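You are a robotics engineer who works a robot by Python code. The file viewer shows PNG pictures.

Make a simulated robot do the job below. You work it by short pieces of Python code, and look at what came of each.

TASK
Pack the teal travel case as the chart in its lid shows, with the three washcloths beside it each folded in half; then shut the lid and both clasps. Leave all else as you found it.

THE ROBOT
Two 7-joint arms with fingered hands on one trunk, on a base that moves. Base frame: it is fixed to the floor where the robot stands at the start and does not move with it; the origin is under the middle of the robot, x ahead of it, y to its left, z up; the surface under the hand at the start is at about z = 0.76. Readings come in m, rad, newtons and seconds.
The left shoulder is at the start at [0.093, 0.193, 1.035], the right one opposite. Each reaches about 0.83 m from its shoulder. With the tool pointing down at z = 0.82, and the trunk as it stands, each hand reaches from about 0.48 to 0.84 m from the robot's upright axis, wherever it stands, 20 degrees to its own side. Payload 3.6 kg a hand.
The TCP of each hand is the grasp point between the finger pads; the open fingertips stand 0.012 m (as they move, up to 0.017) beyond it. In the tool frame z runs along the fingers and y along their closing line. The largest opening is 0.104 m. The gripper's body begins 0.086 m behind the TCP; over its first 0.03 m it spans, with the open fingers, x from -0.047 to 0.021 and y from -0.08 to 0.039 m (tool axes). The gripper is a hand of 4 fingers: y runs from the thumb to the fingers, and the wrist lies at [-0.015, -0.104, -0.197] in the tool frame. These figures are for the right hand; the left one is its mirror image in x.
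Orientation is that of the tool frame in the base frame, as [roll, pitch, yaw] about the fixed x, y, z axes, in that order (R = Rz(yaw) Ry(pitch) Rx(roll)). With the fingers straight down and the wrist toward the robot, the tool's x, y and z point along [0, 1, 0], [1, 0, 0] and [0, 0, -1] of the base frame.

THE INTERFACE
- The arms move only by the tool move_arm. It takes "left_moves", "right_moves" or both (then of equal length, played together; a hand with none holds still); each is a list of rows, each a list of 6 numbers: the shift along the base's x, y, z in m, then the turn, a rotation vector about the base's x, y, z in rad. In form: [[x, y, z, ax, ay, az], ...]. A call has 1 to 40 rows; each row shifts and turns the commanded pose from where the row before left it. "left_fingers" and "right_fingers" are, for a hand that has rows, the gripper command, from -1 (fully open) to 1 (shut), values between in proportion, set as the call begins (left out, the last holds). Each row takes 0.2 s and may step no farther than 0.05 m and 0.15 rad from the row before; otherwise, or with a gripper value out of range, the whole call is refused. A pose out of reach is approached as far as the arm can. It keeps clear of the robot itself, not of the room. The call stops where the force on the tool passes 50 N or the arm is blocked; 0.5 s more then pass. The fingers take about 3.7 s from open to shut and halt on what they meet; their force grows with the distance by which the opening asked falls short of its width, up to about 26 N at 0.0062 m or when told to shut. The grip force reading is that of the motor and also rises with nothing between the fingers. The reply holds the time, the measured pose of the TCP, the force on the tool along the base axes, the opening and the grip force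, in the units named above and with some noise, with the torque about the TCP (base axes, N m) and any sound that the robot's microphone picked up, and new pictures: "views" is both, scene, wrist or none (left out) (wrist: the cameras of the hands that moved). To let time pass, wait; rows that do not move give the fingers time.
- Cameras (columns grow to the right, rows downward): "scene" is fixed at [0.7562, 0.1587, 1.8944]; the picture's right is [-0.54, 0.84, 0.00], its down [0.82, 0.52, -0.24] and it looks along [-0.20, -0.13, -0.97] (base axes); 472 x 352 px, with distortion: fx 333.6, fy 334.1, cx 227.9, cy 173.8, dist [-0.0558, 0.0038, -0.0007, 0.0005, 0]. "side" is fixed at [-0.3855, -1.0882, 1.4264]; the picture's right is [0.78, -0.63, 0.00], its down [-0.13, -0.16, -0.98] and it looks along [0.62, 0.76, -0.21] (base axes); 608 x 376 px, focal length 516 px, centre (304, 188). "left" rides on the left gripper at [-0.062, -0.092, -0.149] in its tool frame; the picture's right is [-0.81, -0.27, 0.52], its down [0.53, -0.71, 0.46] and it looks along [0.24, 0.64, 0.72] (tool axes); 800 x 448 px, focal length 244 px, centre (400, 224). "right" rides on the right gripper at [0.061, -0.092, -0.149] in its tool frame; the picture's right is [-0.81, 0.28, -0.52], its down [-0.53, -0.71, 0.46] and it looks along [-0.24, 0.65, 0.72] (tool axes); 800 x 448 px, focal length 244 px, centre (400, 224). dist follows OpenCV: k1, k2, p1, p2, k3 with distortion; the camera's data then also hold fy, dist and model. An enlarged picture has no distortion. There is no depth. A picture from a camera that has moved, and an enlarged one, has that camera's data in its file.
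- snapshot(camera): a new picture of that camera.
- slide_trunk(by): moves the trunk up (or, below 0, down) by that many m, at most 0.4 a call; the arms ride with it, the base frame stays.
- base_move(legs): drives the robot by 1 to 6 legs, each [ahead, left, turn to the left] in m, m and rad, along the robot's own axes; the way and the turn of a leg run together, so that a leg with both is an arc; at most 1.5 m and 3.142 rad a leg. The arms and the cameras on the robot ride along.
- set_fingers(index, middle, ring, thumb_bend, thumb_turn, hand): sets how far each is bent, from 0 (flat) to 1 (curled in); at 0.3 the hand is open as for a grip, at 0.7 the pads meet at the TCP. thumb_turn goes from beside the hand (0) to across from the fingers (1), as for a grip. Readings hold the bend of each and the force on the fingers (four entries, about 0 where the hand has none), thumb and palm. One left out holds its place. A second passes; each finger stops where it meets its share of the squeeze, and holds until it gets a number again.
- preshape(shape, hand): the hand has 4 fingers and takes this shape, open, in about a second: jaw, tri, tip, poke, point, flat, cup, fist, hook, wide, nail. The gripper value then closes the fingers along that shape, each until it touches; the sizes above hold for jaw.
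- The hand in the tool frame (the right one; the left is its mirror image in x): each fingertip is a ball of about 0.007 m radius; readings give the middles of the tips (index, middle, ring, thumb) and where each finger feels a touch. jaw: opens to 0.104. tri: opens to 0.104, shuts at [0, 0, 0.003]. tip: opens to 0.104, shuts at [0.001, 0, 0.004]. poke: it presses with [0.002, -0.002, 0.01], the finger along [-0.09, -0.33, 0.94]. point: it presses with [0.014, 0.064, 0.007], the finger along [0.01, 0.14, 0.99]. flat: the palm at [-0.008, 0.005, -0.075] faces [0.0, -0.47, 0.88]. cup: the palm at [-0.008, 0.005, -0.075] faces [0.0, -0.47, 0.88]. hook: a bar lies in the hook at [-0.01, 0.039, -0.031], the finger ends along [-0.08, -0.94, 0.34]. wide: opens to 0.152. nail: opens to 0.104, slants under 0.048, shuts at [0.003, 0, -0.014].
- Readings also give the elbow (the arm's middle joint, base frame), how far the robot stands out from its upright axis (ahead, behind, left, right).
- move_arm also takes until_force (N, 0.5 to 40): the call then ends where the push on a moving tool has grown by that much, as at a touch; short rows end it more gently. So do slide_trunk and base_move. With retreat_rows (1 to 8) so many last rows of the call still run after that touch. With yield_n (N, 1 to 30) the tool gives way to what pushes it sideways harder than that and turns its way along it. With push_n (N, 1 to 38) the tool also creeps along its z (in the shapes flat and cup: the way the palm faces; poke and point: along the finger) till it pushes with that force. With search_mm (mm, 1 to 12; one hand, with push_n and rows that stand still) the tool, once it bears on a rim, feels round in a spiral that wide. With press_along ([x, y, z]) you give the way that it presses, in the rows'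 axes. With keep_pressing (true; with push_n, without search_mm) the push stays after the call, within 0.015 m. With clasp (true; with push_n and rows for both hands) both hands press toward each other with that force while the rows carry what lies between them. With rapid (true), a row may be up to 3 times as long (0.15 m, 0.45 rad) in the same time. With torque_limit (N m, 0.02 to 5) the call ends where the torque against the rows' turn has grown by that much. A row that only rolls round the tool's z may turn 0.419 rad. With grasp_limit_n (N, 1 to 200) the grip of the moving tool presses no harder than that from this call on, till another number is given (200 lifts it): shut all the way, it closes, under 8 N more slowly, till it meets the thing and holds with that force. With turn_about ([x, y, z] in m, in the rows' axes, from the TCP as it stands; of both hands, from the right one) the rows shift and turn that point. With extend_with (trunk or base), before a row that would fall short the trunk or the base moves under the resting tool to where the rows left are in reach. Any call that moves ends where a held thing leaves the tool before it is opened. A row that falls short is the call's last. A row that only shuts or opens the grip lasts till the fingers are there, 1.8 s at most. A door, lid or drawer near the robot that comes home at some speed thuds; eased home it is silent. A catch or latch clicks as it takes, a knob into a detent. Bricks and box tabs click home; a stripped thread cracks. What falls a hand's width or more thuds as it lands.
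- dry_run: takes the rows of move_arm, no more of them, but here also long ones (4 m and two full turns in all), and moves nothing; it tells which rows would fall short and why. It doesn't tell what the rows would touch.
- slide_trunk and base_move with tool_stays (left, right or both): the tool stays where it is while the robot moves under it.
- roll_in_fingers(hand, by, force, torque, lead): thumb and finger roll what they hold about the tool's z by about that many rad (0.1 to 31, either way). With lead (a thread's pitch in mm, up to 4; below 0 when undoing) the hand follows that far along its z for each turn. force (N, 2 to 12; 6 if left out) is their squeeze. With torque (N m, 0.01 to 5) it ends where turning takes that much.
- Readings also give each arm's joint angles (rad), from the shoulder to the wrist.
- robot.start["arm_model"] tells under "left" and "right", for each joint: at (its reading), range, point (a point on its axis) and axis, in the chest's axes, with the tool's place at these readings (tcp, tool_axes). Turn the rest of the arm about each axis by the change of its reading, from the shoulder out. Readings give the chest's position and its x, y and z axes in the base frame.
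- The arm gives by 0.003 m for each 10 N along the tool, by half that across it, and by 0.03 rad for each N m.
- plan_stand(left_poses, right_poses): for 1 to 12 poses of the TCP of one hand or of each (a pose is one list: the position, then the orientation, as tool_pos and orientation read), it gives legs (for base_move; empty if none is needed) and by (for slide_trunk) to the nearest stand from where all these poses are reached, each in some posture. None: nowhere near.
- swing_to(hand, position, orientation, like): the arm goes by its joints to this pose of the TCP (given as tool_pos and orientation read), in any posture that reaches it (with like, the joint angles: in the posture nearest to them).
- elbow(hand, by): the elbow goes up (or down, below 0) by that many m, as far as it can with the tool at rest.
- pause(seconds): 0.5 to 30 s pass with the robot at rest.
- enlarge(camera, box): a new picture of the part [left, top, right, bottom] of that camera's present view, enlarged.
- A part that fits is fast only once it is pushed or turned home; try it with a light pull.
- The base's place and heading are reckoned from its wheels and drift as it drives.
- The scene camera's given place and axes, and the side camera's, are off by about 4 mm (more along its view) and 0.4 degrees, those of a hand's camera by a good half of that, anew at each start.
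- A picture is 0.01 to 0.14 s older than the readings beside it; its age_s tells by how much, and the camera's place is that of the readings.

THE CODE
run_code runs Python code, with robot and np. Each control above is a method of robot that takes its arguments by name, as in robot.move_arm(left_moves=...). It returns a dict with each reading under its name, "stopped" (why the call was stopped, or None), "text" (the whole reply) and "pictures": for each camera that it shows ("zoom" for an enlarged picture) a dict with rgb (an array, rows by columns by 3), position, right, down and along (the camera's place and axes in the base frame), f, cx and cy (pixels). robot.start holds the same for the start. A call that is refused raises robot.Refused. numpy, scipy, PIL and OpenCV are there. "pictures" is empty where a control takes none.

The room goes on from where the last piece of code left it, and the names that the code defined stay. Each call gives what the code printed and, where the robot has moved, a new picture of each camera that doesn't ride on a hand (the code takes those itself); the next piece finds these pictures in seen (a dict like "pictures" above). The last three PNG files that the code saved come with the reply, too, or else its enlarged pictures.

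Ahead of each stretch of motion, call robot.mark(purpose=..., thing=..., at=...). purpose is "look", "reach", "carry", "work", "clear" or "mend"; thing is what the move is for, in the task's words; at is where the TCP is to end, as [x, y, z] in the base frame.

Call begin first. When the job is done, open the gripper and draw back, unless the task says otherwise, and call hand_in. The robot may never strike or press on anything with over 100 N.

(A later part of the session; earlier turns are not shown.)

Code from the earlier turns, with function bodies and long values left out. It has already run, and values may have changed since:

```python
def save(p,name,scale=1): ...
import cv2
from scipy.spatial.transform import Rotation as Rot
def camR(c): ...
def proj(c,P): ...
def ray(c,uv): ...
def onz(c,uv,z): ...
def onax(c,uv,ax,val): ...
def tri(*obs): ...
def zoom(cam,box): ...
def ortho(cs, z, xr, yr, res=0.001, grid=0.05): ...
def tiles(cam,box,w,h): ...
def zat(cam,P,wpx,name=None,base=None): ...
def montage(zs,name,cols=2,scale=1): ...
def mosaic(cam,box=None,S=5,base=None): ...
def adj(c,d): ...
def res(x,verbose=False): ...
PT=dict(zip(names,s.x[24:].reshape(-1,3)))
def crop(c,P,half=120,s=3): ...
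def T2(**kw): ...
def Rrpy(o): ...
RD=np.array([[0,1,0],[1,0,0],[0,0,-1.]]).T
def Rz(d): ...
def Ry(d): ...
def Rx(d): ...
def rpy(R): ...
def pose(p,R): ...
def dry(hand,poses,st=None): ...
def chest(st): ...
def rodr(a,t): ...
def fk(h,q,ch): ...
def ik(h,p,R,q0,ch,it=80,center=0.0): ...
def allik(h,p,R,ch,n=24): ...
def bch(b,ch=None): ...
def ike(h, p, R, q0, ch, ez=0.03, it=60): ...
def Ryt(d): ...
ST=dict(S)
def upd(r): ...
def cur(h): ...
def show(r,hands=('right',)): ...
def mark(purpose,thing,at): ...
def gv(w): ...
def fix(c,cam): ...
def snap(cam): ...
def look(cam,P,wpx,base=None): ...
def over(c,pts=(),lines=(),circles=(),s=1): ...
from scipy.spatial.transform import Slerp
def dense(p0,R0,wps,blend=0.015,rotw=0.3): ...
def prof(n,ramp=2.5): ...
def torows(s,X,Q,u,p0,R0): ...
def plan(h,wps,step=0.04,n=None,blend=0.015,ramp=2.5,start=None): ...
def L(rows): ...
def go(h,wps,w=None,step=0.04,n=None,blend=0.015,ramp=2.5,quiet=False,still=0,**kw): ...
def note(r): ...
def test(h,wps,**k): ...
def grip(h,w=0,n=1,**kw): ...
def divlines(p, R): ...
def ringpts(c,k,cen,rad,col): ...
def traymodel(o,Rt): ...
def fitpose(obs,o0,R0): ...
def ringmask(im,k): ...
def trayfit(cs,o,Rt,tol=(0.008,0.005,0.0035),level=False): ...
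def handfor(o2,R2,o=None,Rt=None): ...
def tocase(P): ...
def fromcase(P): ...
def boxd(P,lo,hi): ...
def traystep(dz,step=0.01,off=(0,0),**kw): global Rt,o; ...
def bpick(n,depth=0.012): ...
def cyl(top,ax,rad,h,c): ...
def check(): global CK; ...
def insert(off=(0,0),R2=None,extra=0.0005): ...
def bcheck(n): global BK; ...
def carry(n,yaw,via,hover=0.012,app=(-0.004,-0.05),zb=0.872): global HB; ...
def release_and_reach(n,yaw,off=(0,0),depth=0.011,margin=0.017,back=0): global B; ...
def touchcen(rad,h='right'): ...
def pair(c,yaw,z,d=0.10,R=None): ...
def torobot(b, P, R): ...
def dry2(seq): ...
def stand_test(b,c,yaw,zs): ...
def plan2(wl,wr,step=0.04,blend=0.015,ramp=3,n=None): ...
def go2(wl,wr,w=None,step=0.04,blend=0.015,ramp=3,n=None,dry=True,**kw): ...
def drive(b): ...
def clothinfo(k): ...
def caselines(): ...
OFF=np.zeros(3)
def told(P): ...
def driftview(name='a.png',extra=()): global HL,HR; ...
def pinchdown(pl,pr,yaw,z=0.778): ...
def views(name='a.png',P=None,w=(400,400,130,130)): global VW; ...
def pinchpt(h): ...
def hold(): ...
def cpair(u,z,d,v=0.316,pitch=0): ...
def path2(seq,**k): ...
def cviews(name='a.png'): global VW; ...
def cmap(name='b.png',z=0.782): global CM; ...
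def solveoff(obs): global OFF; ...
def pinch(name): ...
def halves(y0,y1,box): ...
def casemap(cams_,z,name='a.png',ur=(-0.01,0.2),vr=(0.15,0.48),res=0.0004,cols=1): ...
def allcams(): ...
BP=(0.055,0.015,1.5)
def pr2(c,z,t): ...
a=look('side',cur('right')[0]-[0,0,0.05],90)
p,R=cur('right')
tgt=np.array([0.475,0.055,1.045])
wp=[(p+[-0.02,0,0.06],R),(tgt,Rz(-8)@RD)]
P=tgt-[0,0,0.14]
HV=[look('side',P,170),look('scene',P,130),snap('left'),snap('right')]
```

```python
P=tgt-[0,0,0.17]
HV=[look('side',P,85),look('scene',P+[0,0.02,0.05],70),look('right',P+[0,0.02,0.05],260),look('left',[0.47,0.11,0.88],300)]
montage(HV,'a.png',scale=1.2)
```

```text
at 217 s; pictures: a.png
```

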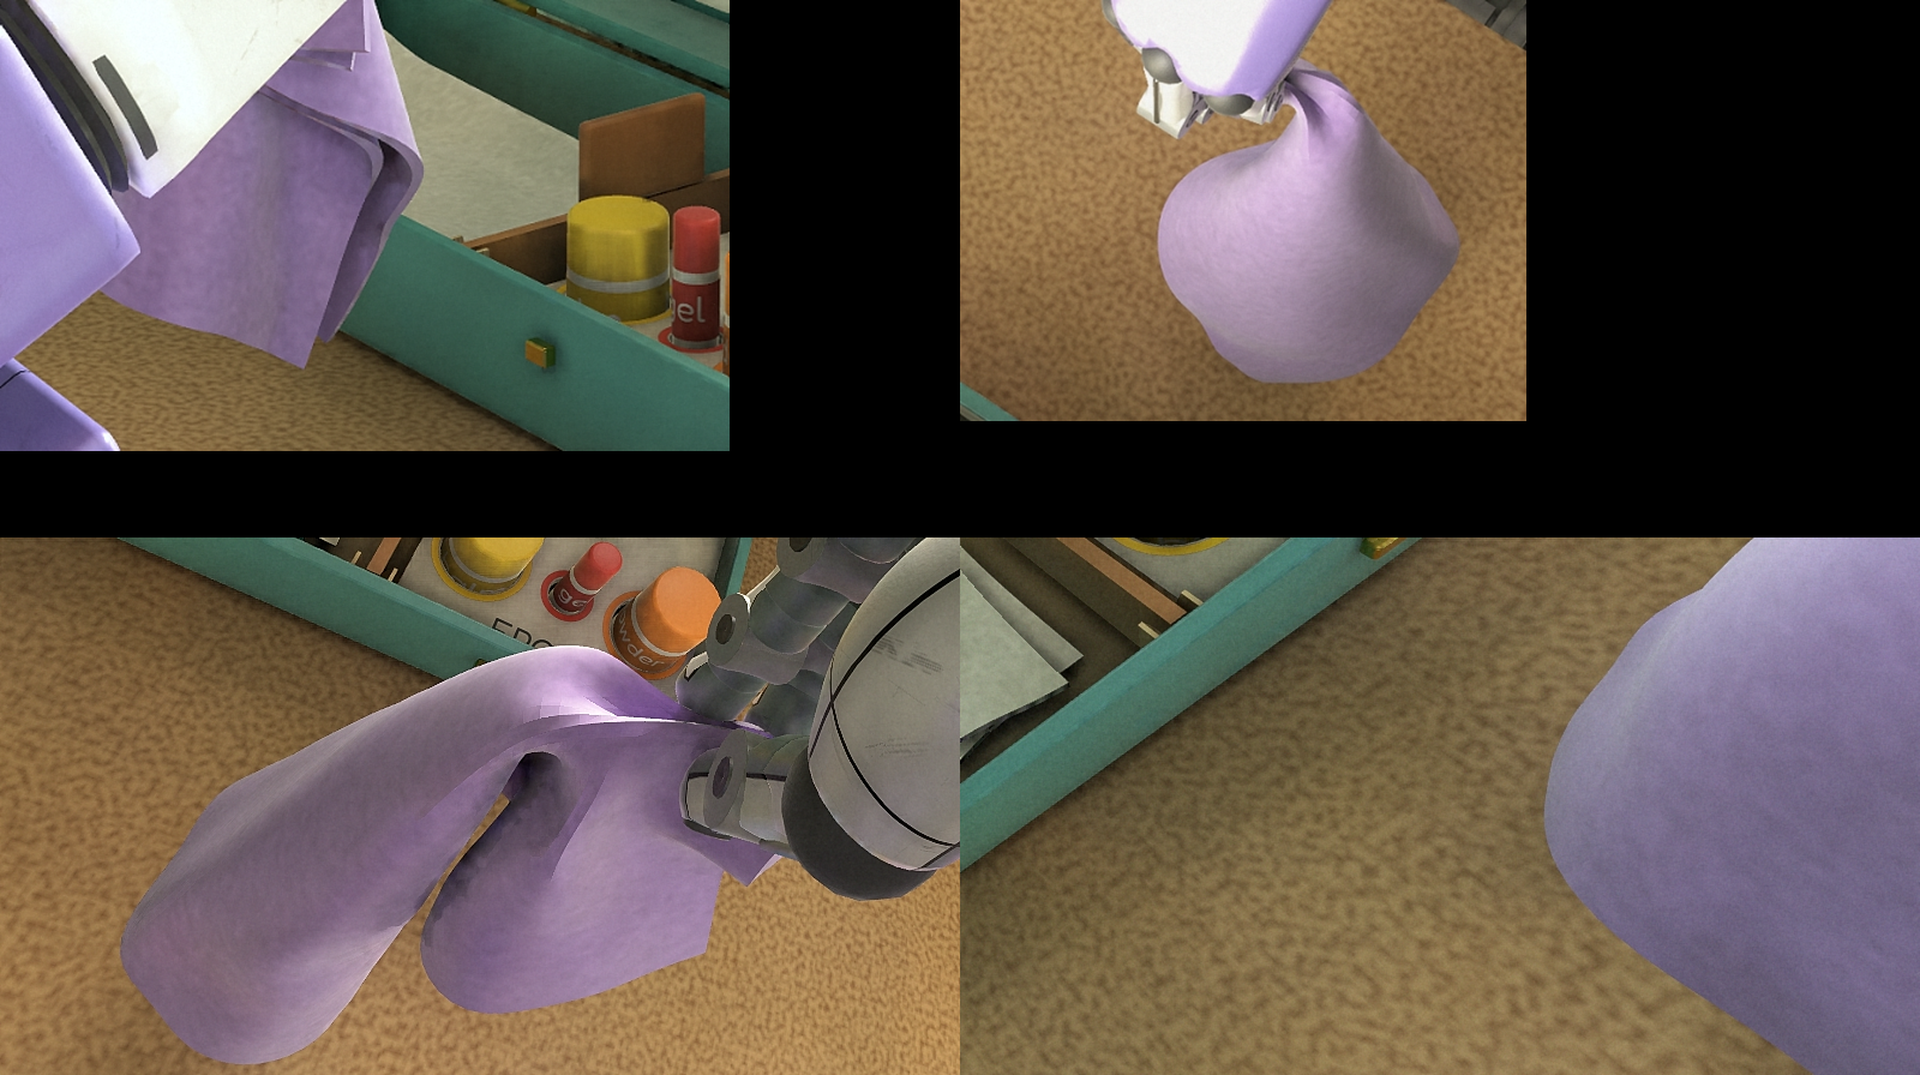

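```python
def W(c):
    # a hand camera's data in the first (world) frame
    c2=dict(c);Ro=Rz(OFF[2]).T;c2['position']=Ro@(c['position']-[OFF[0],OFF[1],0])
    for k in('right','down','along'): c2[k]=Ro@c[k]
    return c2
sd,sn,rc,lc=HV[0],HV[1],W(HV[2]),W(HV[3])
def epi(c1,uv,c2,t0=0.1,t1=2.2):
    d=ray(c1,uv);return [c1['position']+d*t for t in np.linspace(t0,t1,60)]
for z in (0.82,0.84,0.86,0.88):
    print(z,'scene right tip',onz(sn,(500/1.2,243/1.2),z),'scene low',onz(sn,(330/1.2,382/1.2),z),'right cam',onz(rc,(122/1.2,408/1.2),z),onz(rc,(245/1.2,526/1.2),z),onz(rc,(222/1.2,256/1.2),z))
for y in (0.04,0.07,0.10): print(y,onax(sd,(303/1.2,367/1.2),1,y),onax(sd,(328/1.2,343/1.2),1,y),onax(sd,(105/1.2,293/1.2),1,y))
print(pinchpt('right'),ST['right_fingertips'])
```

```text
0.82 scene right tip [0.4093 0.1492 0.82  ] scene low [0.4978 0.1197 0.82  ] right cam [0.427  0.1555 0.82  ] [0.4041 0.1063 0.82  ] [0.4788 0.1508 0.82  ]
0.84 scene right tip [0.4158 0.1493 0.84  ] scene low [0.5026 0.1204 0.84  ] right cam [0.425  0.1547 0.84  ] [0.4034 0.1081 0.84  ] [0.474  0.1502 0.84  ]
0.86 scene right tip [0.4223 0.1494 0.86  ] scene low [0.5074 0.1211 0.86  ] right cam [0.423  0.1538 0.86  ] [0.4026 0.1099 0.86  ] [0.4693 0.1496 0.86  ]
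0.88 scene right tip [0.4287 0.1496 0.88  ] scene low [0.5123 0.1217 0.88  ] right cam [0.4211 0.1529 0.88  ] [0.4019 0.1116 0.88  ] [0.4645 0.149  0.88  ]
0.04 [0.4366 0.04   0.8391] [0.4471 0.04   0.8449] [0.3582 0.04   0.8854]
0.07 [0.4585 0.07   0.8234] [0.4693 0.07   0.8294] [0.3779 0.07   0.871 ]
0.1 [0.4803 0.1    0.8078] [0.4914 0.1    0.8139] [0.3977 0.1    0.8566]
[0.4663 0.0551 1.0422] [[0.0075, -0.0007, 0.0033], [-0.0091, 0.0013, 0.0055], [-0.0254, -0.0043, -0.0658], [-0.0002, -0.0182, 0.0023]]
at 217 s; pictures: none, as the robot has not moved
```

```python
def Rside(h,t):
    # tool z: heading h, t degrees below level; fingers to the left of the heading
    z=Rz(h)@Ry(t)@np.array([1.,0,0]);y=Rz(h)@np.array([0,1.,0]);return np.c_[np.cross(y,z),y,z]
print(Rside(-90,90),RD)
ql0=np.array(ST['left_joint angles']);qr0=np.array(ST['right_joint angles'])
x,y,th=ST['robot x, y, heading'];b0=(x,y,np.degrees(th))
chr_=(Rz(-b0[2])@(chest(ST)[0]-[x,y,0]),Rz(-b0[2])@chest(ST)[1])
def track(h,q,p0,R0,p1,R1,ch,ez,n=5):
    sl=Slerp([0,1],Rot.from_matrix([R0,R1]));qs=[]
    for t in np.linspace(0,1,n+1)[1:]:
        q,e=ike(h,p0+(p1-p0)*t,sl(t).as_matrix(),q,ch,ez,it=25);qs.append(q)
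    return q,e,np.array(qs)
pl,Rl=cur('left');pr,Rr=cur('right')
for b in [b0,(-0.06,-0.01,-8)]:
  ch=bch(b,chr_)
  for xr,yr,rot in [(0.50,-0.05,-30),(0.52,-0.08,-45),(0.56,-0.12,-45),(0.52,-0.08,-60)]:
    PRr=np.array([xr,yr,1.075]);RRr=Rz(rot)@Rr
    qr,er,_=track('right',qr0,pr,Rr,PRr,RRr,ch,0.12,3)
    A=PRr+Rz(rot)@(np.array([0.42,0.125,0.875])-pr);h=160+rot-180
    q,e,qs=track('left',ql0,pl,Rl,A,Rside(h,38),ch,0.08)
    print(np.round(b,2),xr,yr,rot,'R',np.round(qr,1),'%.3f'%er,'| A',np.round(A,2),'h',h,'L',np.round(q,1),'%.3f'%e,'max q6 %.1f'%qs[:,5].max())
```

```text
[[-0.  1.  0.]
 [ 1.  0. -0.]
 [-0.  0. -1.]] [[ 0.  1.  0.]
 [ 1.  0.  0.]
 [ 0.  0. -1.]]
[ 0.02 -0.01 -7.96] 0.5 -0.05 -30 R [ 2.8  0.2 -1.5  1.6  1.6 -2.   1.9] 0.000 | A [0.49 0.04 0.9 ] h -50 L [-0.9  2.3  1.5  2.5  0.6 -1.7  2.8] 0.069 max q6 -1.0
[ 0.02 -0.01 -7.96] 0.52 -0.08 -45 R [ 2.9  0.2 -1.6  1.5  1.7 -2.   2. ] 0.000 | A [0.53 0.01 0.9 ] h -65 L [-0.8  2.1  1.3  2.5  0.5 -1.2  2.6] 0.015 max q6 -0.9
[ 0.02 -0.01 -7.96] 0.56 -0.12 -45 R [ 2.8  0.2 -1.6  1.4  1.5 -2.   1.8] 0.000 | A [ 0.57 -0.03  0.9 ] h -65 L [-0.8  2.3  1.3  2.4  0.5 -1.2  2.7] 0.000 max q6 -0.9
[ 0.02 -0.01 -7.96] 0.52 -0.08 -60 R [ 2.9  0.1 -1.8  1.4  1.8 -2.   2.2] 0.012 | A [0.55 0.   0.9 ] h -80 L [-0.5  2.1  1.   2.4  0.5 -0.7  2.5] 0.000 max q6 -0.7
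[-0.06 -0.01 -8.  ] 0.5 -0.05 -30 R [ 2.7  0.1 -1.4  1.3  1.3 -2.   1.6] 0.000 | A [0.49 0.04 0.9 ] h -50 L [-0.7  2.2  1.2  2.5  0.5 -1.4  2.9] 0.000 max q6 -0.9
[-0.06 -0.01 -8.  ] 0.52 -0.08 -45 R [ 2.7  0.  -1.6  1.1  1.4 -2.   1.7] 0.000 | A [0.53 0.01 0.9 ] h -65 L [-0.7  2.2  1.2  2.2  0.5 -1.   2.6] 0.000 max q6 -0.7
[-0.06 -0.01 -8.  ] 0.56 -0.12 -45 R [ 2.6  0.  -1.4  0.9  1.1 -2.   1.5] 0.000 | A [ 0.57 -0.03  0.9 ] h -65 L [-0.8  2.3  1.3  2.   0.5 -1.   2.6] 0.000 max q6 -0.7
[-0.06 -0.01 -8.  ] 0.52 -0.08 -60 R [ 2.8 -0.1 -1.8  0.9  1.6 -2.   1.8] 0.000 | A [0.55 0.   0.9 ] h -80 L [-0.6  2.2  1.   2.   0.6 -0.5  2.4] 0.000 max q6 -0.5
at 217 s; pictures: none, as the robot has not moved
```

```python
for b in [b0,(-0.05,-0.01,-8)]:
  ch=bch(b,chr_)
  for xr,yr,rot,t in [(0.48,0.0,-35,55),(0.49,-0.03,-45,55),(0.49,0.03,-45,55),(0.49,0.0,-55,55)]:
    PRr=np.array([xr,yr,1.04]);RRr=Rz(rot)@Rr@Rx(15)
    qr,er,_=track('right',qr0,pr,Rr,PRr,RRr,ch,0.12,3)
    A=PRr+Rz(rot)@(np.array([0.42,0.125,0.875])-pr);h=160+rot-180
    q,e,qs=track('left',ql0,pl,Rl,A,Rside(h,t),ch,0.08)
    print(np.round(b,2),xr,yr,rot,'R',np.round(qr,1),'%.3f'%er,np.round(RRr[:,2],2),'| A',np.round(A,2),'h',h,'L',np.round(q,1),'%.3f'%e,'max q6 %.1f'%qs[:,5].max())
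```

```text
[ 0.02 -0.01 -7.96] 0.48 0.0 -35 R [ 2.7  0.1 -1.4  1.5  1.7 -2.   2. ] 0.000 [-0.19  0.18 -0.97] | A [0.48 0.09 0.87] h -55 L [-0.8  2.1  1.5  2.5  0.8 -1.5  2.4] 0.061 max q6 -1.1
[ 0.02 -0.01 -7.96] 0.49 -0.03 -45 R [ 2.7  0.1 -1.5  1.5  1.8 -2.   2.2] 0.000 [-0.16  0.21 -0.97] | A [0.5  0.06 0.87] h -65 L [-0.9  2.   1.4  2.5  0.8 -1.3  2.3] 0.029 max q6 -1.0
[ 0.02 -0.01 -7.96] 0.49 0.03 -45 R [ 2.7 -0.  -1.5  1.4  1.8 -2.   2.2] 0.000 [-0.16  0.21 -0.97] | A [0.5  0.12 0.87] h -65 L [-0.3  1.8  0.8  2.5  0.8 -1.   2.1] 0.031 max q6 -1.0
[ 0.02 -0.01 -7.96] 0.49 0.0 -55 R [ 2.8  0.  -1.5  1.4  1.8 -2.   2.3] 0.000 [-0.12  0.23 -0.97] | A [0.52 0.09 0.87] h -75 L [-0.4  1.9  0.9  2.5  0.8 -0.9  2.1] 0.006 max q6 -0.8
[-0.05 -0.01 -8.  ] 0.48 0.0 -35 R [ 2.6 -0.  -1.4  1.2  1.5 -2.   1.8] 0.000 [-0.19  0.18 -0.97] | A [0.48 0.09 0.87] h -55 L [-0.4  2.1  0.9  2.5  0.7 -1.3  2.6] 0.000 max q6 -1.0
[-0.05 -0.01 -8.  ] 0.49 -0.03 -45 R [ 2.6  0.  -1.5  1.2  1.6 -2.   1.9] 0.000 [-0.16  0.21 -0.97] | A [0.5  0.06 0.87] h -65 L [-0.4  2.1  1.   2.3  0.7 -1.1  2.4] 0.000 max q6 -0.9
[-0.05 -0.01 -8.  ] 0.49 0.03 -45 R [ 2.7 -0.2 -1.5  1.   1.6 -2.   1.9] 0.000 [-0.16  0.21 -0.97] | A [0.5  0.12 0.87] h -65 L [-0.3  1.9  0.7  2.3  0.7 -0.9  2.3] 0.000 max q6 -0.8
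[-0.05 -0.01 -8.  ] 0.49 0.0 -55 R [ 2.7 -0.1 -1.6  1.   1.7 -2.   2. ] 0.000 [-0.12  0.23 -0.97] | A [0.52 0.09 0.87] h -75 L [-0.4  2.   0.8  2.2  0.8 -0.8  2.1] 0.000 max q6 -0.7
at 217 s; pictures: none, as the robot has not moved
```

```python
import inspect
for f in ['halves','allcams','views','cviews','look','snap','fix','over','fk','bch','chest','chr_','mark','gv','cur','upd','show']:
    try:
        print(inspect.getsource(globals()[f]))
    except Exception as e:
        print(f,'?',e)
allcams()
```

```text
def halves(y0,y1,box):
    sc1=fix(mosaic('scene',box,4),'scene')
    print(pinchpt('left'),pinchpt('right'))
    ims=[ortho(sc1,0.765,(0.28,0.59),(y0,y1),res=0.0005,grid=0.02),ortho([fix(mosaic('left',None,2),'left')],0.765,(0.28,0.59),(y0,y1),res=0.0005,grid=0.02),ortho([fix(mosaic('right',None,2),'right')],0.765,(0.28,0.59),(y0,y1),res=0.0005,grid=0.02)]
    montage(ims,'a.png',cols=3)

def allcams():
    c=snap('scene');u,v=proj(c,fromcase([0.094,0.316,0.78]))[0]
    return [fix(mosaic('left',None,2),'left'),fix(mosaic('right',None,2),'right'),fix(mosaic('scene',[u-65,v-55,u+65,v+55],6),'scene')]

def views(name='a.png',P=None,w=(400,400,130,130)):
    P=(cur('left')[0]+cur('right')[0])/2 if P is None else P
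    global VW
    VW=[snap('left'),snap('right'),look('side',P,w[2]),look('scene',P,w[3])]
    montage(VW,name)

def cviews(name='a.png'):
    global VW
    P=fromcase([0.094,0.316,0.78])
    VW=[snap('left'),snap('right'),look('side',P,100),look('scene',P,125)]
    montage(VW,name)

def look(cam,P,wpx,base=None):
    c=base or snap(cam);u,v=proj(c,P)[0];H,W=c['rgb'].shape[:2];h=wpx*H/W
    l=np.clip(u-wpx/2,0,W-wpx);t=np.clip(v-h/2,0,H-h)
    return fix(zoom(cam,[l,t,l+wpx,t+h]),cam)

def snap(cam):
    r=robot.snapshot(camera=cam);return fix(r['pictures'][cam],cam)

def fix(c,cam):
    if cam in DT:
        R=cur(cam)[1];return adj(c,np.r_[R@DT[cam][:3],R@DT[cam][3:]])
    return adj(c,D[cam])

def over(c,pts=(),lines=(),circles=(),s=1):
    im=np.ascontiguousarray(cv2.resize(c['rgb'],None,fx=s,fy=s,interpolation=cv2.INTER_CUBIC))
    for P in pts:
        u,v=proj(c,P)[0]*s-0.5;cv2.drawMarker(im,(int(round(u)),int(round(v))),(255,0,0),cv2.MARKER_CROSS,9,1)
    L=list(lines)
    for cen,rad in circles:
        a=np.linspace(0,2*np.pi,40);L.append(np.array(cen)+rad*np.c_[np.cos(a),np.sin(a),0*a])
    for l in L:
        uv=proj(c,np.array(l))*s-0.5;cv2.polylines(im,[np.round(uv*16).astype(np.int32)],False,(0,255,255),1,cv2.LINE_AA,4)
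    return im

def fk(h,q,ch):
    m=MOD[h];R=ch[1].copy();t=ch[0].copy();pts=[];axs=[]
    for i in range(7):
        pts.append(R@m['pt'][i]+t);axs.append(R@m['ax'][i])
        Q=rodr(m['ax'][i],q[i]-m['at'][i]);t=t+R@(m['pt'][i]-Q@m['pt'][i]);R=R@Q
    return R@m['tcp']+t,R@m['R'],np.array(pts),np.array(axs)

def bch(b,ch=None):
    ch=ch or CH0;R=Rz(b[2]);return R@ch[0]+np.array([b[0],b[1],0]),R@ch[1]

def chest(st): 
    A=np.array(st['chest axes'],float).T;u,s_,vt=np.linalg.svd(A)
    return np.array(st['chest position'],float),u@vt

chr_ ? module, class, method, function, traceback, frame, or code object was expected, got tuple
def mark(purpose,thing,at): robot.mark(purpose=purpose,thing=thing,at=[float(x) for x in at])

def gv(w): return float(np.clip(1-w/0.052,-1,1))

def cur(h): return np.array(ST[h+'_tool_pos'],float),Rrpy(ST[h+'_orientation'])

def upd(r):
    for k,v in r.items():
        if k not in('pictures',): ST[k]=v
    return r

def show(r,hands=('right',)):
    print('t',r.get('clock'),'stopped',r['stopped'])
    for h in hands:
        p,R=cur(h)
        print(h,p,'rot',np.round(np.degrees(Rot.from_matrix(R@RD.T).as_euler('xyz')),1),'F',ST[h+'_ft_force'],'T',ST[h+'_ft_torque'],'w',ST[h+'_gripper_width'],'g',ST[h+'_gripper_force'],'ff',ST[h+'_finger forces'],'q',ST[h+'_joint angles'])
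at 217 s; pictures: 972_zoom.png, 973_zoom.png, 974_zoom.png
```

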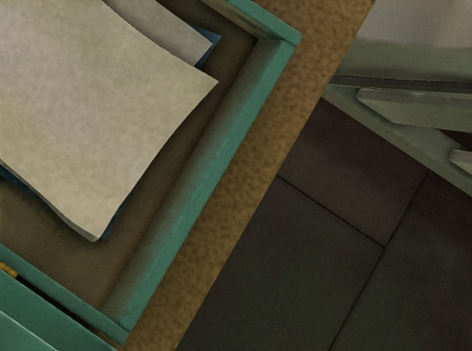

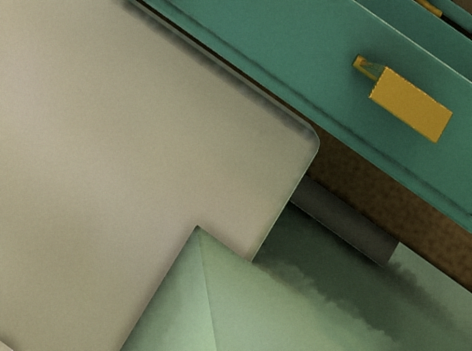

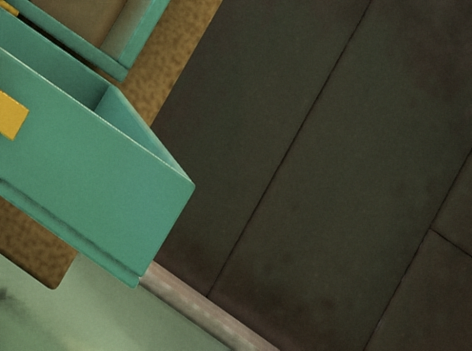

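```python
Pc=np.array([0.47,0.08,0.92])
VW=[snap('left'),snap('right'),look('side',Pc,150),look('scene',Pc,150)]
montage(VW,'a.png')
sc=fix(mosaic('scene',None,2),'scene');save(sc['rgb'],'b.png',1)
sd=fix(mosaic('side',None,2),'side');save(sd['rgb'],'c.png',1)
```

```text
at 217 s; pictures: a.png, b.png, c.png
```

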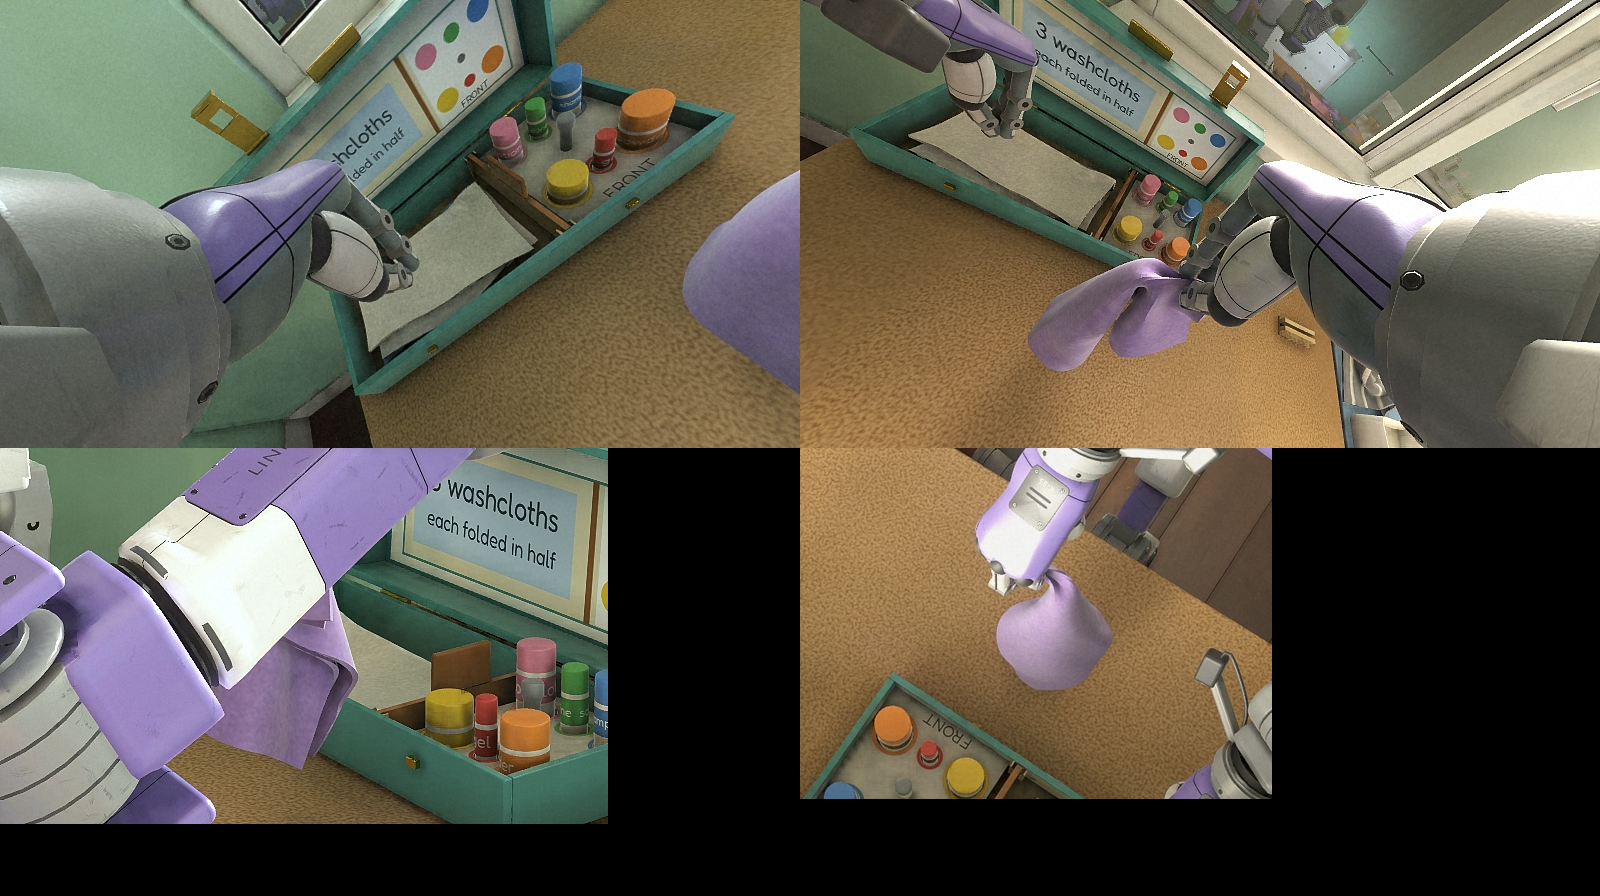

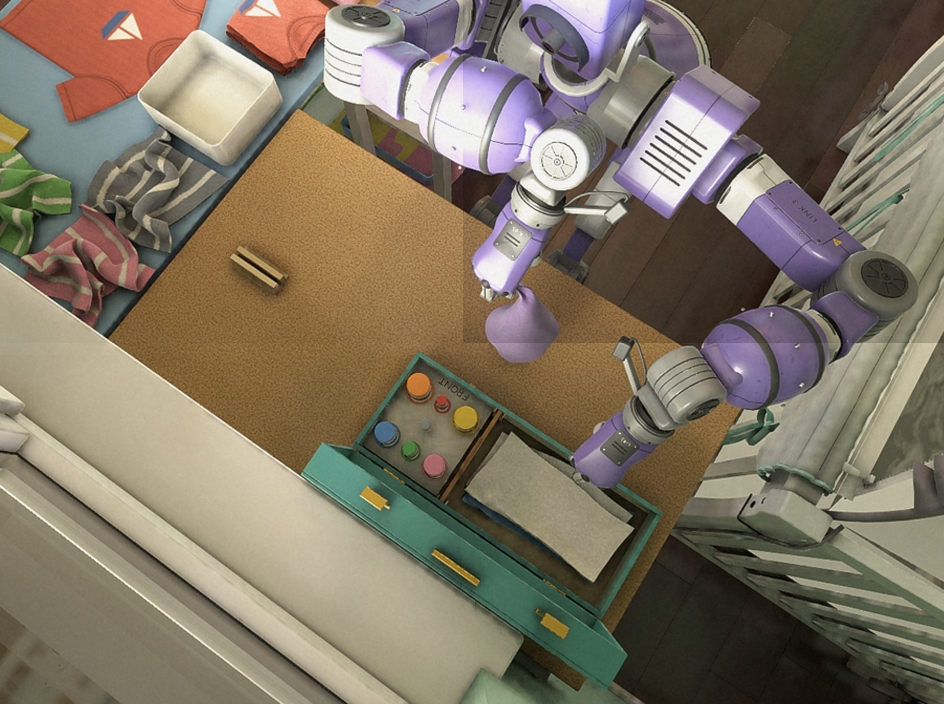

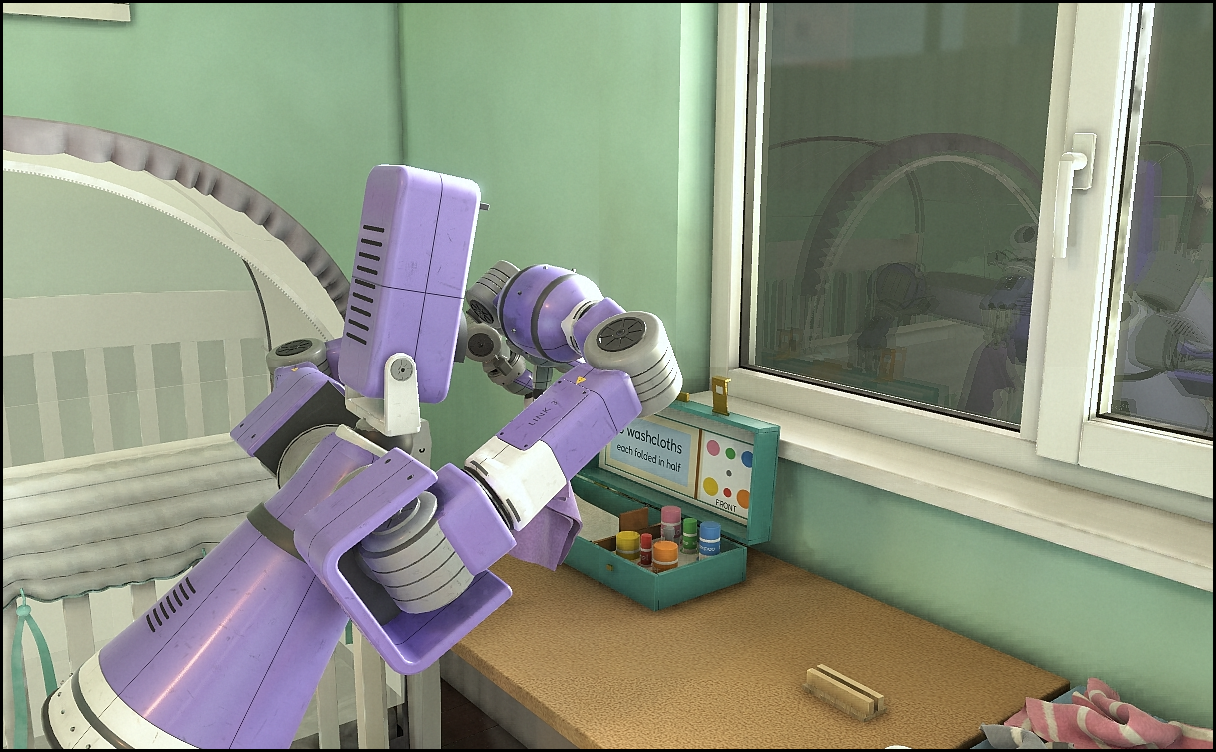

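```python
pr0,Rr0=cur('right');pl0,Rl0=cur('left')
off0=np.array([0.41,0.13,0.85])-pr0
def cfg(pr,dy,pit,t,dh=0):
    Rr=Rz(dy)@Rr0@Rx(pit)
    e=np.array(pr)+Rz(dy)@off0
    h=160+dy-180+dh
    pl=e+Rz(h)@np.array([0.022,0,0])+[0,0,0.02]
    return (pl,Rside(h,t)),(np.array(pr),Rr)
for pr in [(0.53,0.0,1.05),(0.53,0.03,1.05),(0.56,0.0,1.10),(0.56,0.04,1.10),(0.60,0.04,1.11),(0.60,0.08,1.11)]:
    for dy,pit in [(-45,0),(-45,-20),(-55,-20)]:
        c=cfg(pr,dy,pit,55)
        pre=((c[0][0]-c[0][1][:,2]*0.06+[0,0.03,0],c[0][1]),c[1])
        print(pr,dy,pit,np.round(c[0][0],3),dry2([pre,c])[:330])
```

```text
(0.53, 0.0, 1.05) -45 0 [0.547 0.08  0.874] every row is in reach
(0.53, 0.0, 1.05) -45 -20 [0.547 0.08  0.874] every row is in reach
(0.53, 0.0, 1.05) -55 -20 [0.56  0.076 0.874] right hand would fall short: row 1, 2 (row 1: joint 1, 6 at its end (1 is at the shoulder); short by 0.005 m and 0.07 rad; the last pose is in reach with the trunk moved by 0.05 m; with extend_with the robot looks for a place from
(0.53, 0.03, 1.05) -45 0 [0.547 0.11  0.874] every row is in reach
(0.53, 0.03, 1.05) -45 -20 [0.547 0.11  0.874] every row is in reach
(0.53, 0.03, 1.05) -55 -20 [0.56  0.106 0.874] right hand would fall short: row 1, 2 (row 1: joint 1, 2, 6 at its end (1 is at the shoulder); short by 0.005 m and 0.087 rad; no clear posture reaches the last pose from here; it does with the base -0.071 m ahead and 0.071 to the
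(0.56, 0.0, 1.1) -45 0 [0.577 0.08  0.924] every row is in reach
(0.56, 0.0, 1.1) -45 -20 [0.577 0.08  0.924] every row is in reach
(0.56, 0.0, 1.1) -55 -20 [0.59  0.076 0.924] right hand would fall short: row 1, 2 (row 1: joint 1, 6 at its end (1 is at the shoulder); short by 0.016 m and 0.157 rad; the last pose is in reach with the trunk moved by 0.05 m; with extend_with the robot looks for a place fro
(0.56, 0.04, 1.1) -45 0 [0.577 0.12  0.924] every row is in reach
(0.56, 0.04, 1.1) -45 -20 [0.577 0.12  0.924] every row is in reach
(0.56, 0.04, 1.1) -55 -20 [0.59  0.116 0.924] right hand would fall short: row 1, 2 (row 1: joint 1, 2, 6 at its end (1 is at the shoulder); short by 0.015 m and 0.157 rad; no clear posture reaches the last pose from here; it does with the base 0.071 m ahead and 0.071 to the 
(0.6, 0.04, 1.11) -45 0 [0.617 0.12  0.934] right hand would fall short: row 1, 2 (row 1: joint 2 at its end (1 is at the shoulder); short by 0.014 m and 0.07 rad; the last pose is in reach with the trunk moved by 0.2 m; with extend_with the robot looks for a place from whi
(0.6, 0.04, 1.11) -45 -20 [0.617 0.12  0.934] right hand would fall short: row 1, 2 (row 1: joint 2, 6 at its end (1 is at the shoulder); short by 0.015 m and 0.087 rad; no clear posture reaches the last pose from here; it does with the base 0.0 m ahead and 0.1 to the left; i
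(0.6, 0.04, 1.11) -55 -20 [0.63  0.116 0.934] right hand would fall short: row 1, 2 (row 1: joint 2, 6 at its end (1 is at the shoulder); short by 0.033 m and 0.227 rad; no clear posture reaches the last pose from here; it does with the base 0.0 m ahead and 0.1 to the left; i
(0.6, 0.08, 1.11) -45 0 [0.617 0.16  0.934] right hand would fall short: row 1, 2 (row 1: joint 2 at its end (1 is at the shoulder); short by 0.034 m and 0.192 rad; no clear posture reaches the last pose from here; it does with the base 0.071 m ahead and 0.071 to the left; 
(0.6, 0.08, 1.11) -45 -20 [0.617 0.16  0.934] right hand would fall short: row 1, 2 (row 1: joint 2, 6 at its end (1 is at the shoulder); short by 0.038 m and 0.227 rad; no clear posture reaches the last pose from here; it does with the base 0.0 m ahead and 0.1 to the left; i
(0.6, 0.08, 1.11) -55 -20 [0.63  0.156 0.934] right hand would fall short: row 1, 2 (row 1: joint 2, 6 at its end (1 is at the shoulder); short by 0.05 m and 0.367 rad; no clear posture reaches the last pose from here; it does with the base 0.071 m ahead and 0.071 to the left
at 217 s; pictures: scene, side
```

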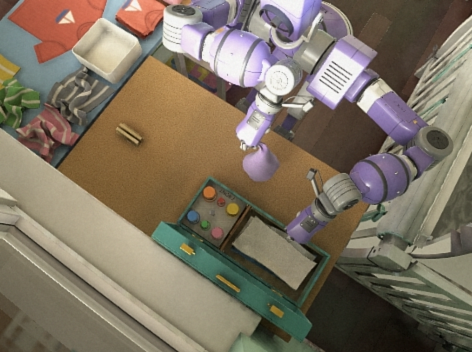

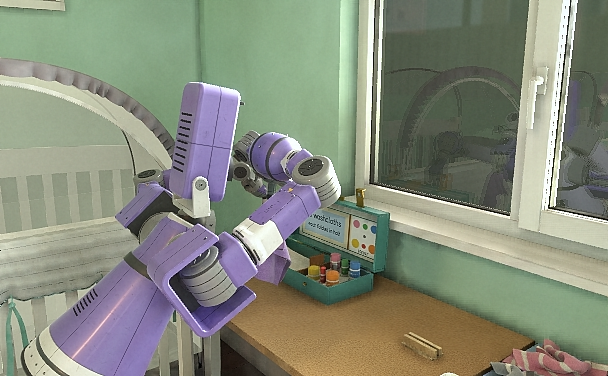

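```python
c=cfg((0.535,0.01,1.08),-46,0,55)
pre=c[0][0]+Rz(-66)@np.array([-0.065,0,0])+[0,0,0.025]
print(c[0][0],pre)
a,b=plan2([(pre,c[0][1])],[c[1]],0.02,0.015,3,None)
print(len(a),robot.dry_run(left_moves=L(a),right_moves=L(b))['text'][:400])
print(dry2([((pre,c[0][1]),c[1]),c]))
```

```text
[0.5531 0.0894 0.9045] [0.5267 0.1488 0.9295]
10 every row is in reach
left fingertips at the last pose, as now bent (base frame): [[0.533, 0.141, 0.932], [0.53, 0.155, 0.923], [0.499, 0.196, 0.965], [0.524, 0.145, 0.927]]
right fingertips at the last pose, as now bent (base frame): [[0.54, 0.016, 1.076], [0.528, 0.004, 1.074], [0.511, -0.002, 1.145], [0.523, 0.024, 1.076]]
every row is in reach
at 217 s; pictures: scene, side
```

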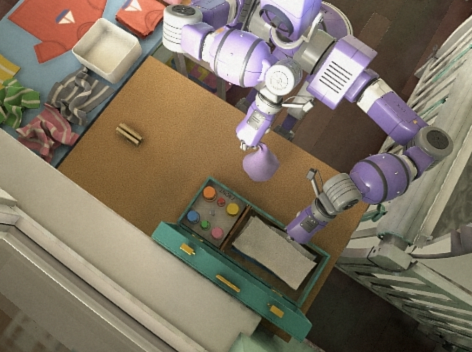

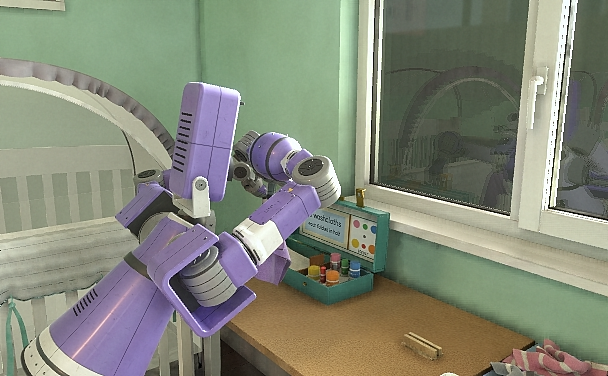

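```python
mark('mend','purple washcloth',c[0][0])
a,b=plan2([(pre,c[0][1])],[c[1]],0.02,0.015,3,15)
r=upd(robot.move_arm(left_moves=L(a),right_moves=L(b),left_fingers=gv(0.085)));show(r,('left','right'));note(r)
print('elbows',ST['left_elbow'],ST['right_elbow'])
Pc=np.array([0.55,0.07,0.93])
VW=[snap('left'),snap('right'),look('side',Pc,150),look('scene',Pc,130)]
montage(VW,'a.png')
```

```text
t 220.3 stopped None
left [0.5277 0.1486 0.9288] rot [-35.   0.  24.] F [0.1, -0.5, 0.1] T [0.06, 0.0, 0.03] w 0.086 g 0.0 ff [0.0, 0.0, 0.0, 0.0, 0.0, 0.1] q [-0.274, 1.66, 1.086, 2.484, 1.033, -1.129, 1.902]
right [0.5349 0.0103 1.079 ] rot [  0.   -0.1 -53.8] F [-0.1, 0.1, -0.4] T [-0.04, -0.03, 0.02] w 0.0 g 25.9 ff [0.0, 0.0, 0.1, 0.0, 0.1, 0.1] q [2.864, -0.152, -1.614, 1.157, 1.634, -2.009, 1.967]
  > left joints allow a turn about the tool's z of: [0.873, -1.571]
  > right joints allow a turn about the tool's z of: [0.175, -3.142]
elbows [0.233, 0.468, 1.058] [0.337, -0.17, 1.221]
at 221 s; pictures: scene, side, a.png
```

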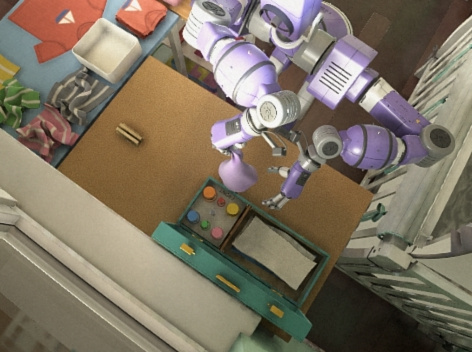

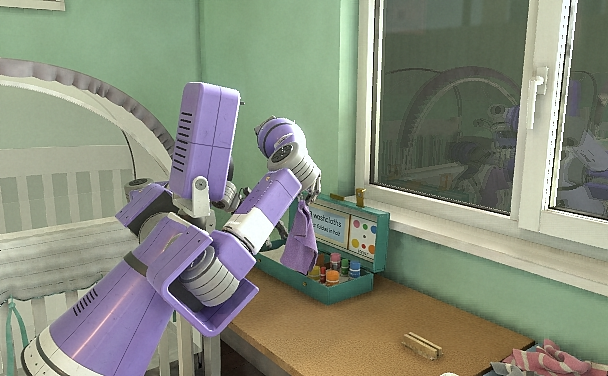

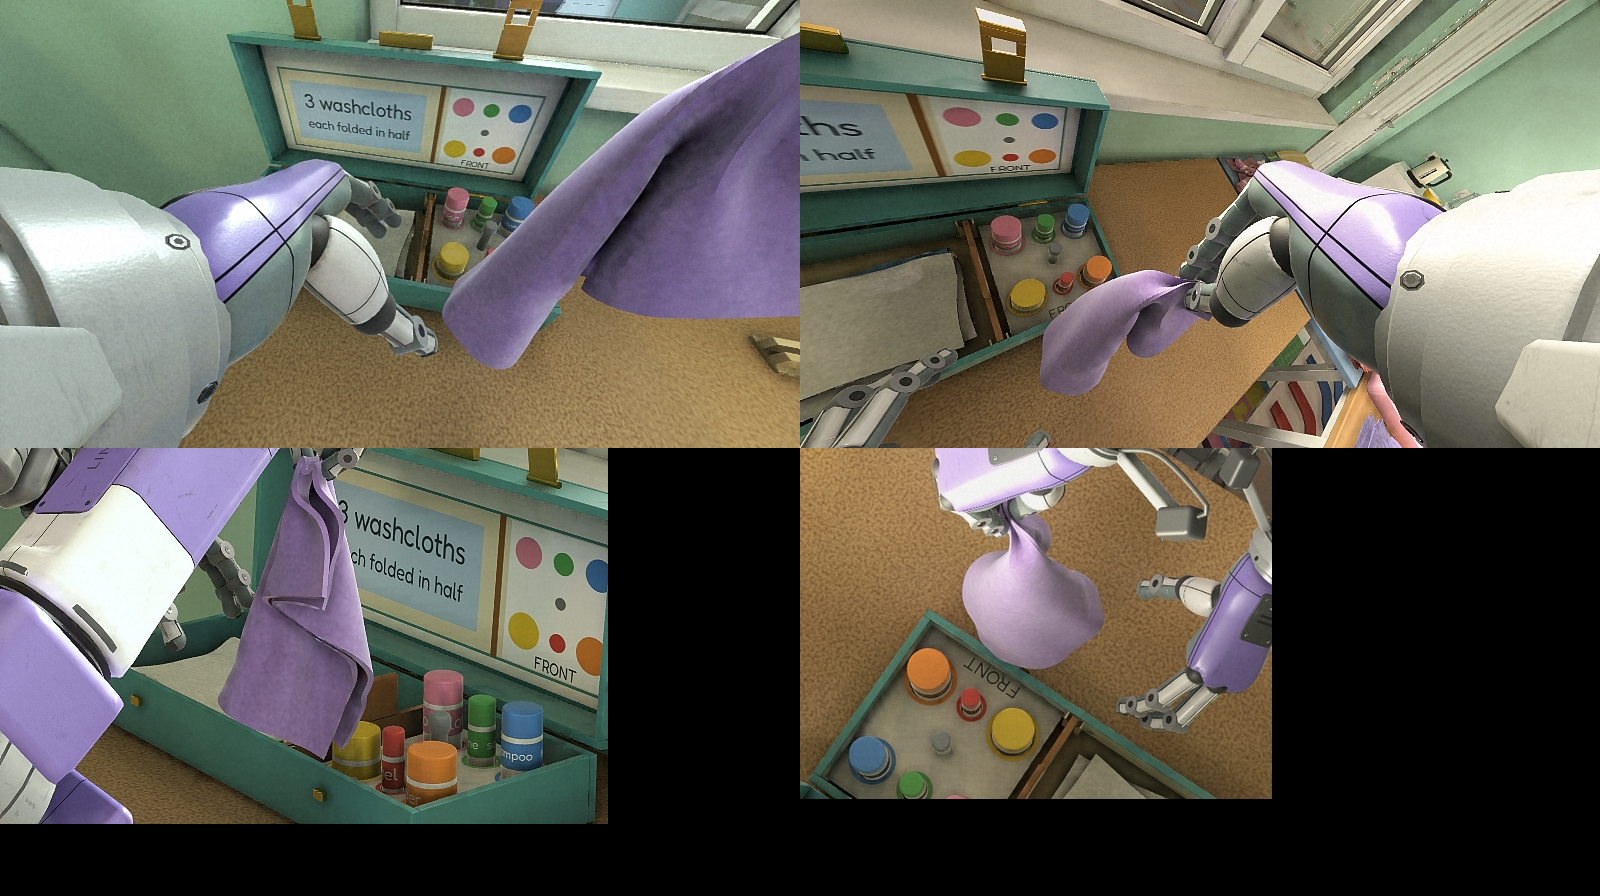

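```python
SD=fix(mosaic('side',[265,190,335,285],6),'side')
sc=snap('scene');u,v=proj(sc,Pc)[0]
SC=fix(mosaic('scene',[u-45,v-40,u+45,v+40],6),'scene')
HL=fix(mosaic('left',[380,0,800,448],2),'left');HR=fix(mosaic('right',[100,200,500,448],3),'right')
def gridim(c,s=1,st=50):
    im=np.ascontiguousarray(cv2.resize(c['rgb'],None,fx=s,fy=s,interpolation=cv2.INTER_CUBIC))
    H,W_=c['rgb'].shape[:2]
    for x in range(0,W_,st):
        cv2.line(im,(int(x*s),0),(int(x*s),8),(255,255,0),1);cv2.putText(im,str(x),(int(x*s)+2,20),0,0.4,(255,255,0),1)
    for y in range(0,H,st):
        cv2.line(im,(0,int(y*s)),(8,int(y*s)),(255,255,0),1);cv2.putText(im,str(y),(10,int(y*s)+4),0,0.4,(255,255,0),1)
    return im
montage([gridim(SD,2),gridim(SC,2)],'a.png');save(gridim(HL),'b.png',1);save(gridim(HR),'c.png',1)
```

```text
at 221 s; pictures: b.png, c.png
```

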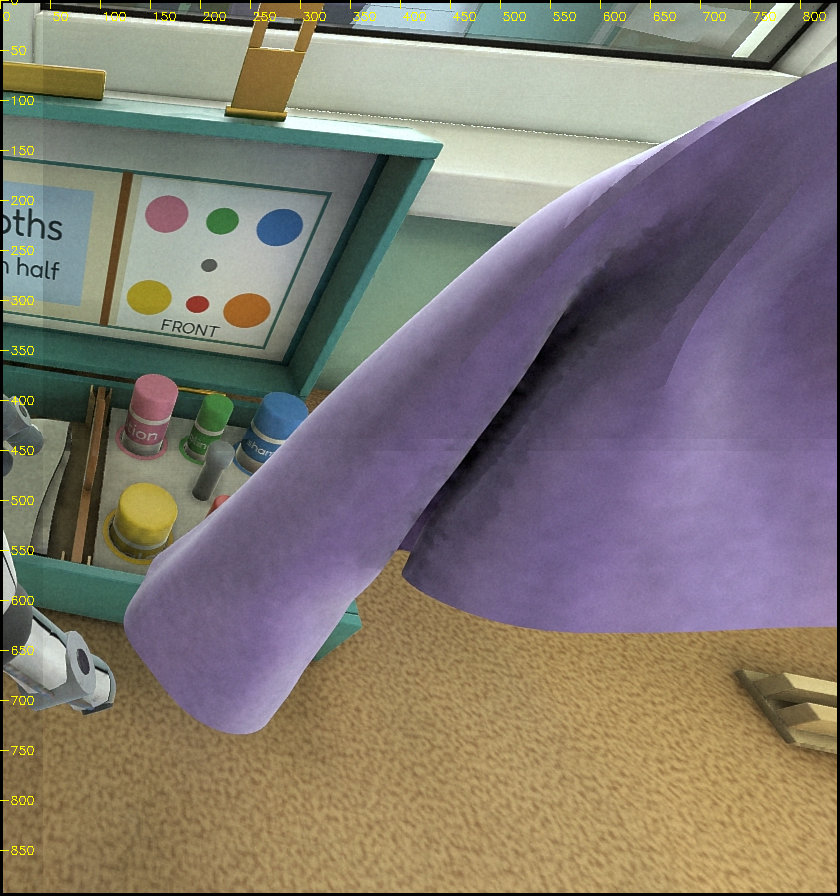

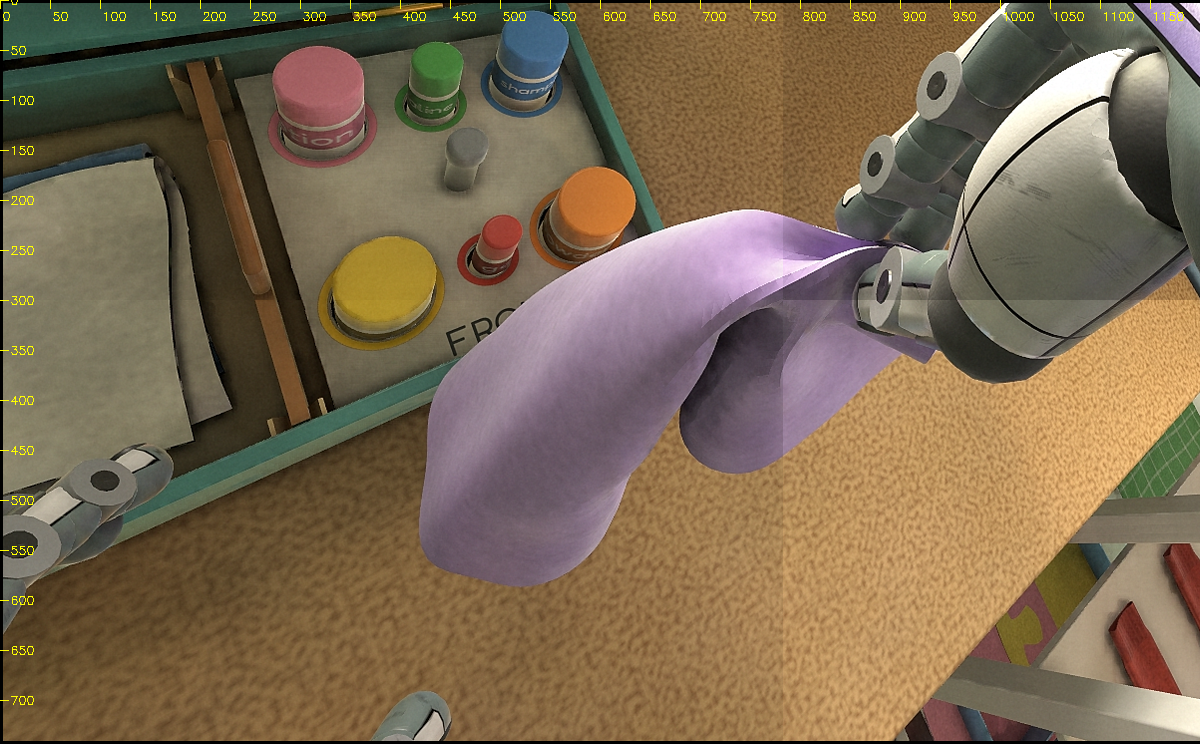

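```python
montage([gridim(SD,2),gridim(SC,2)],'d.png')
```

```text
at 221 s; pictures: none, as the robot has not moved
```

```python
save(gridim(SD,1.6),'a.png',1);save(gridim(SC,1.6),'b.png',1)
```

```text
at 221 s; pictures: a.png, b.png
```

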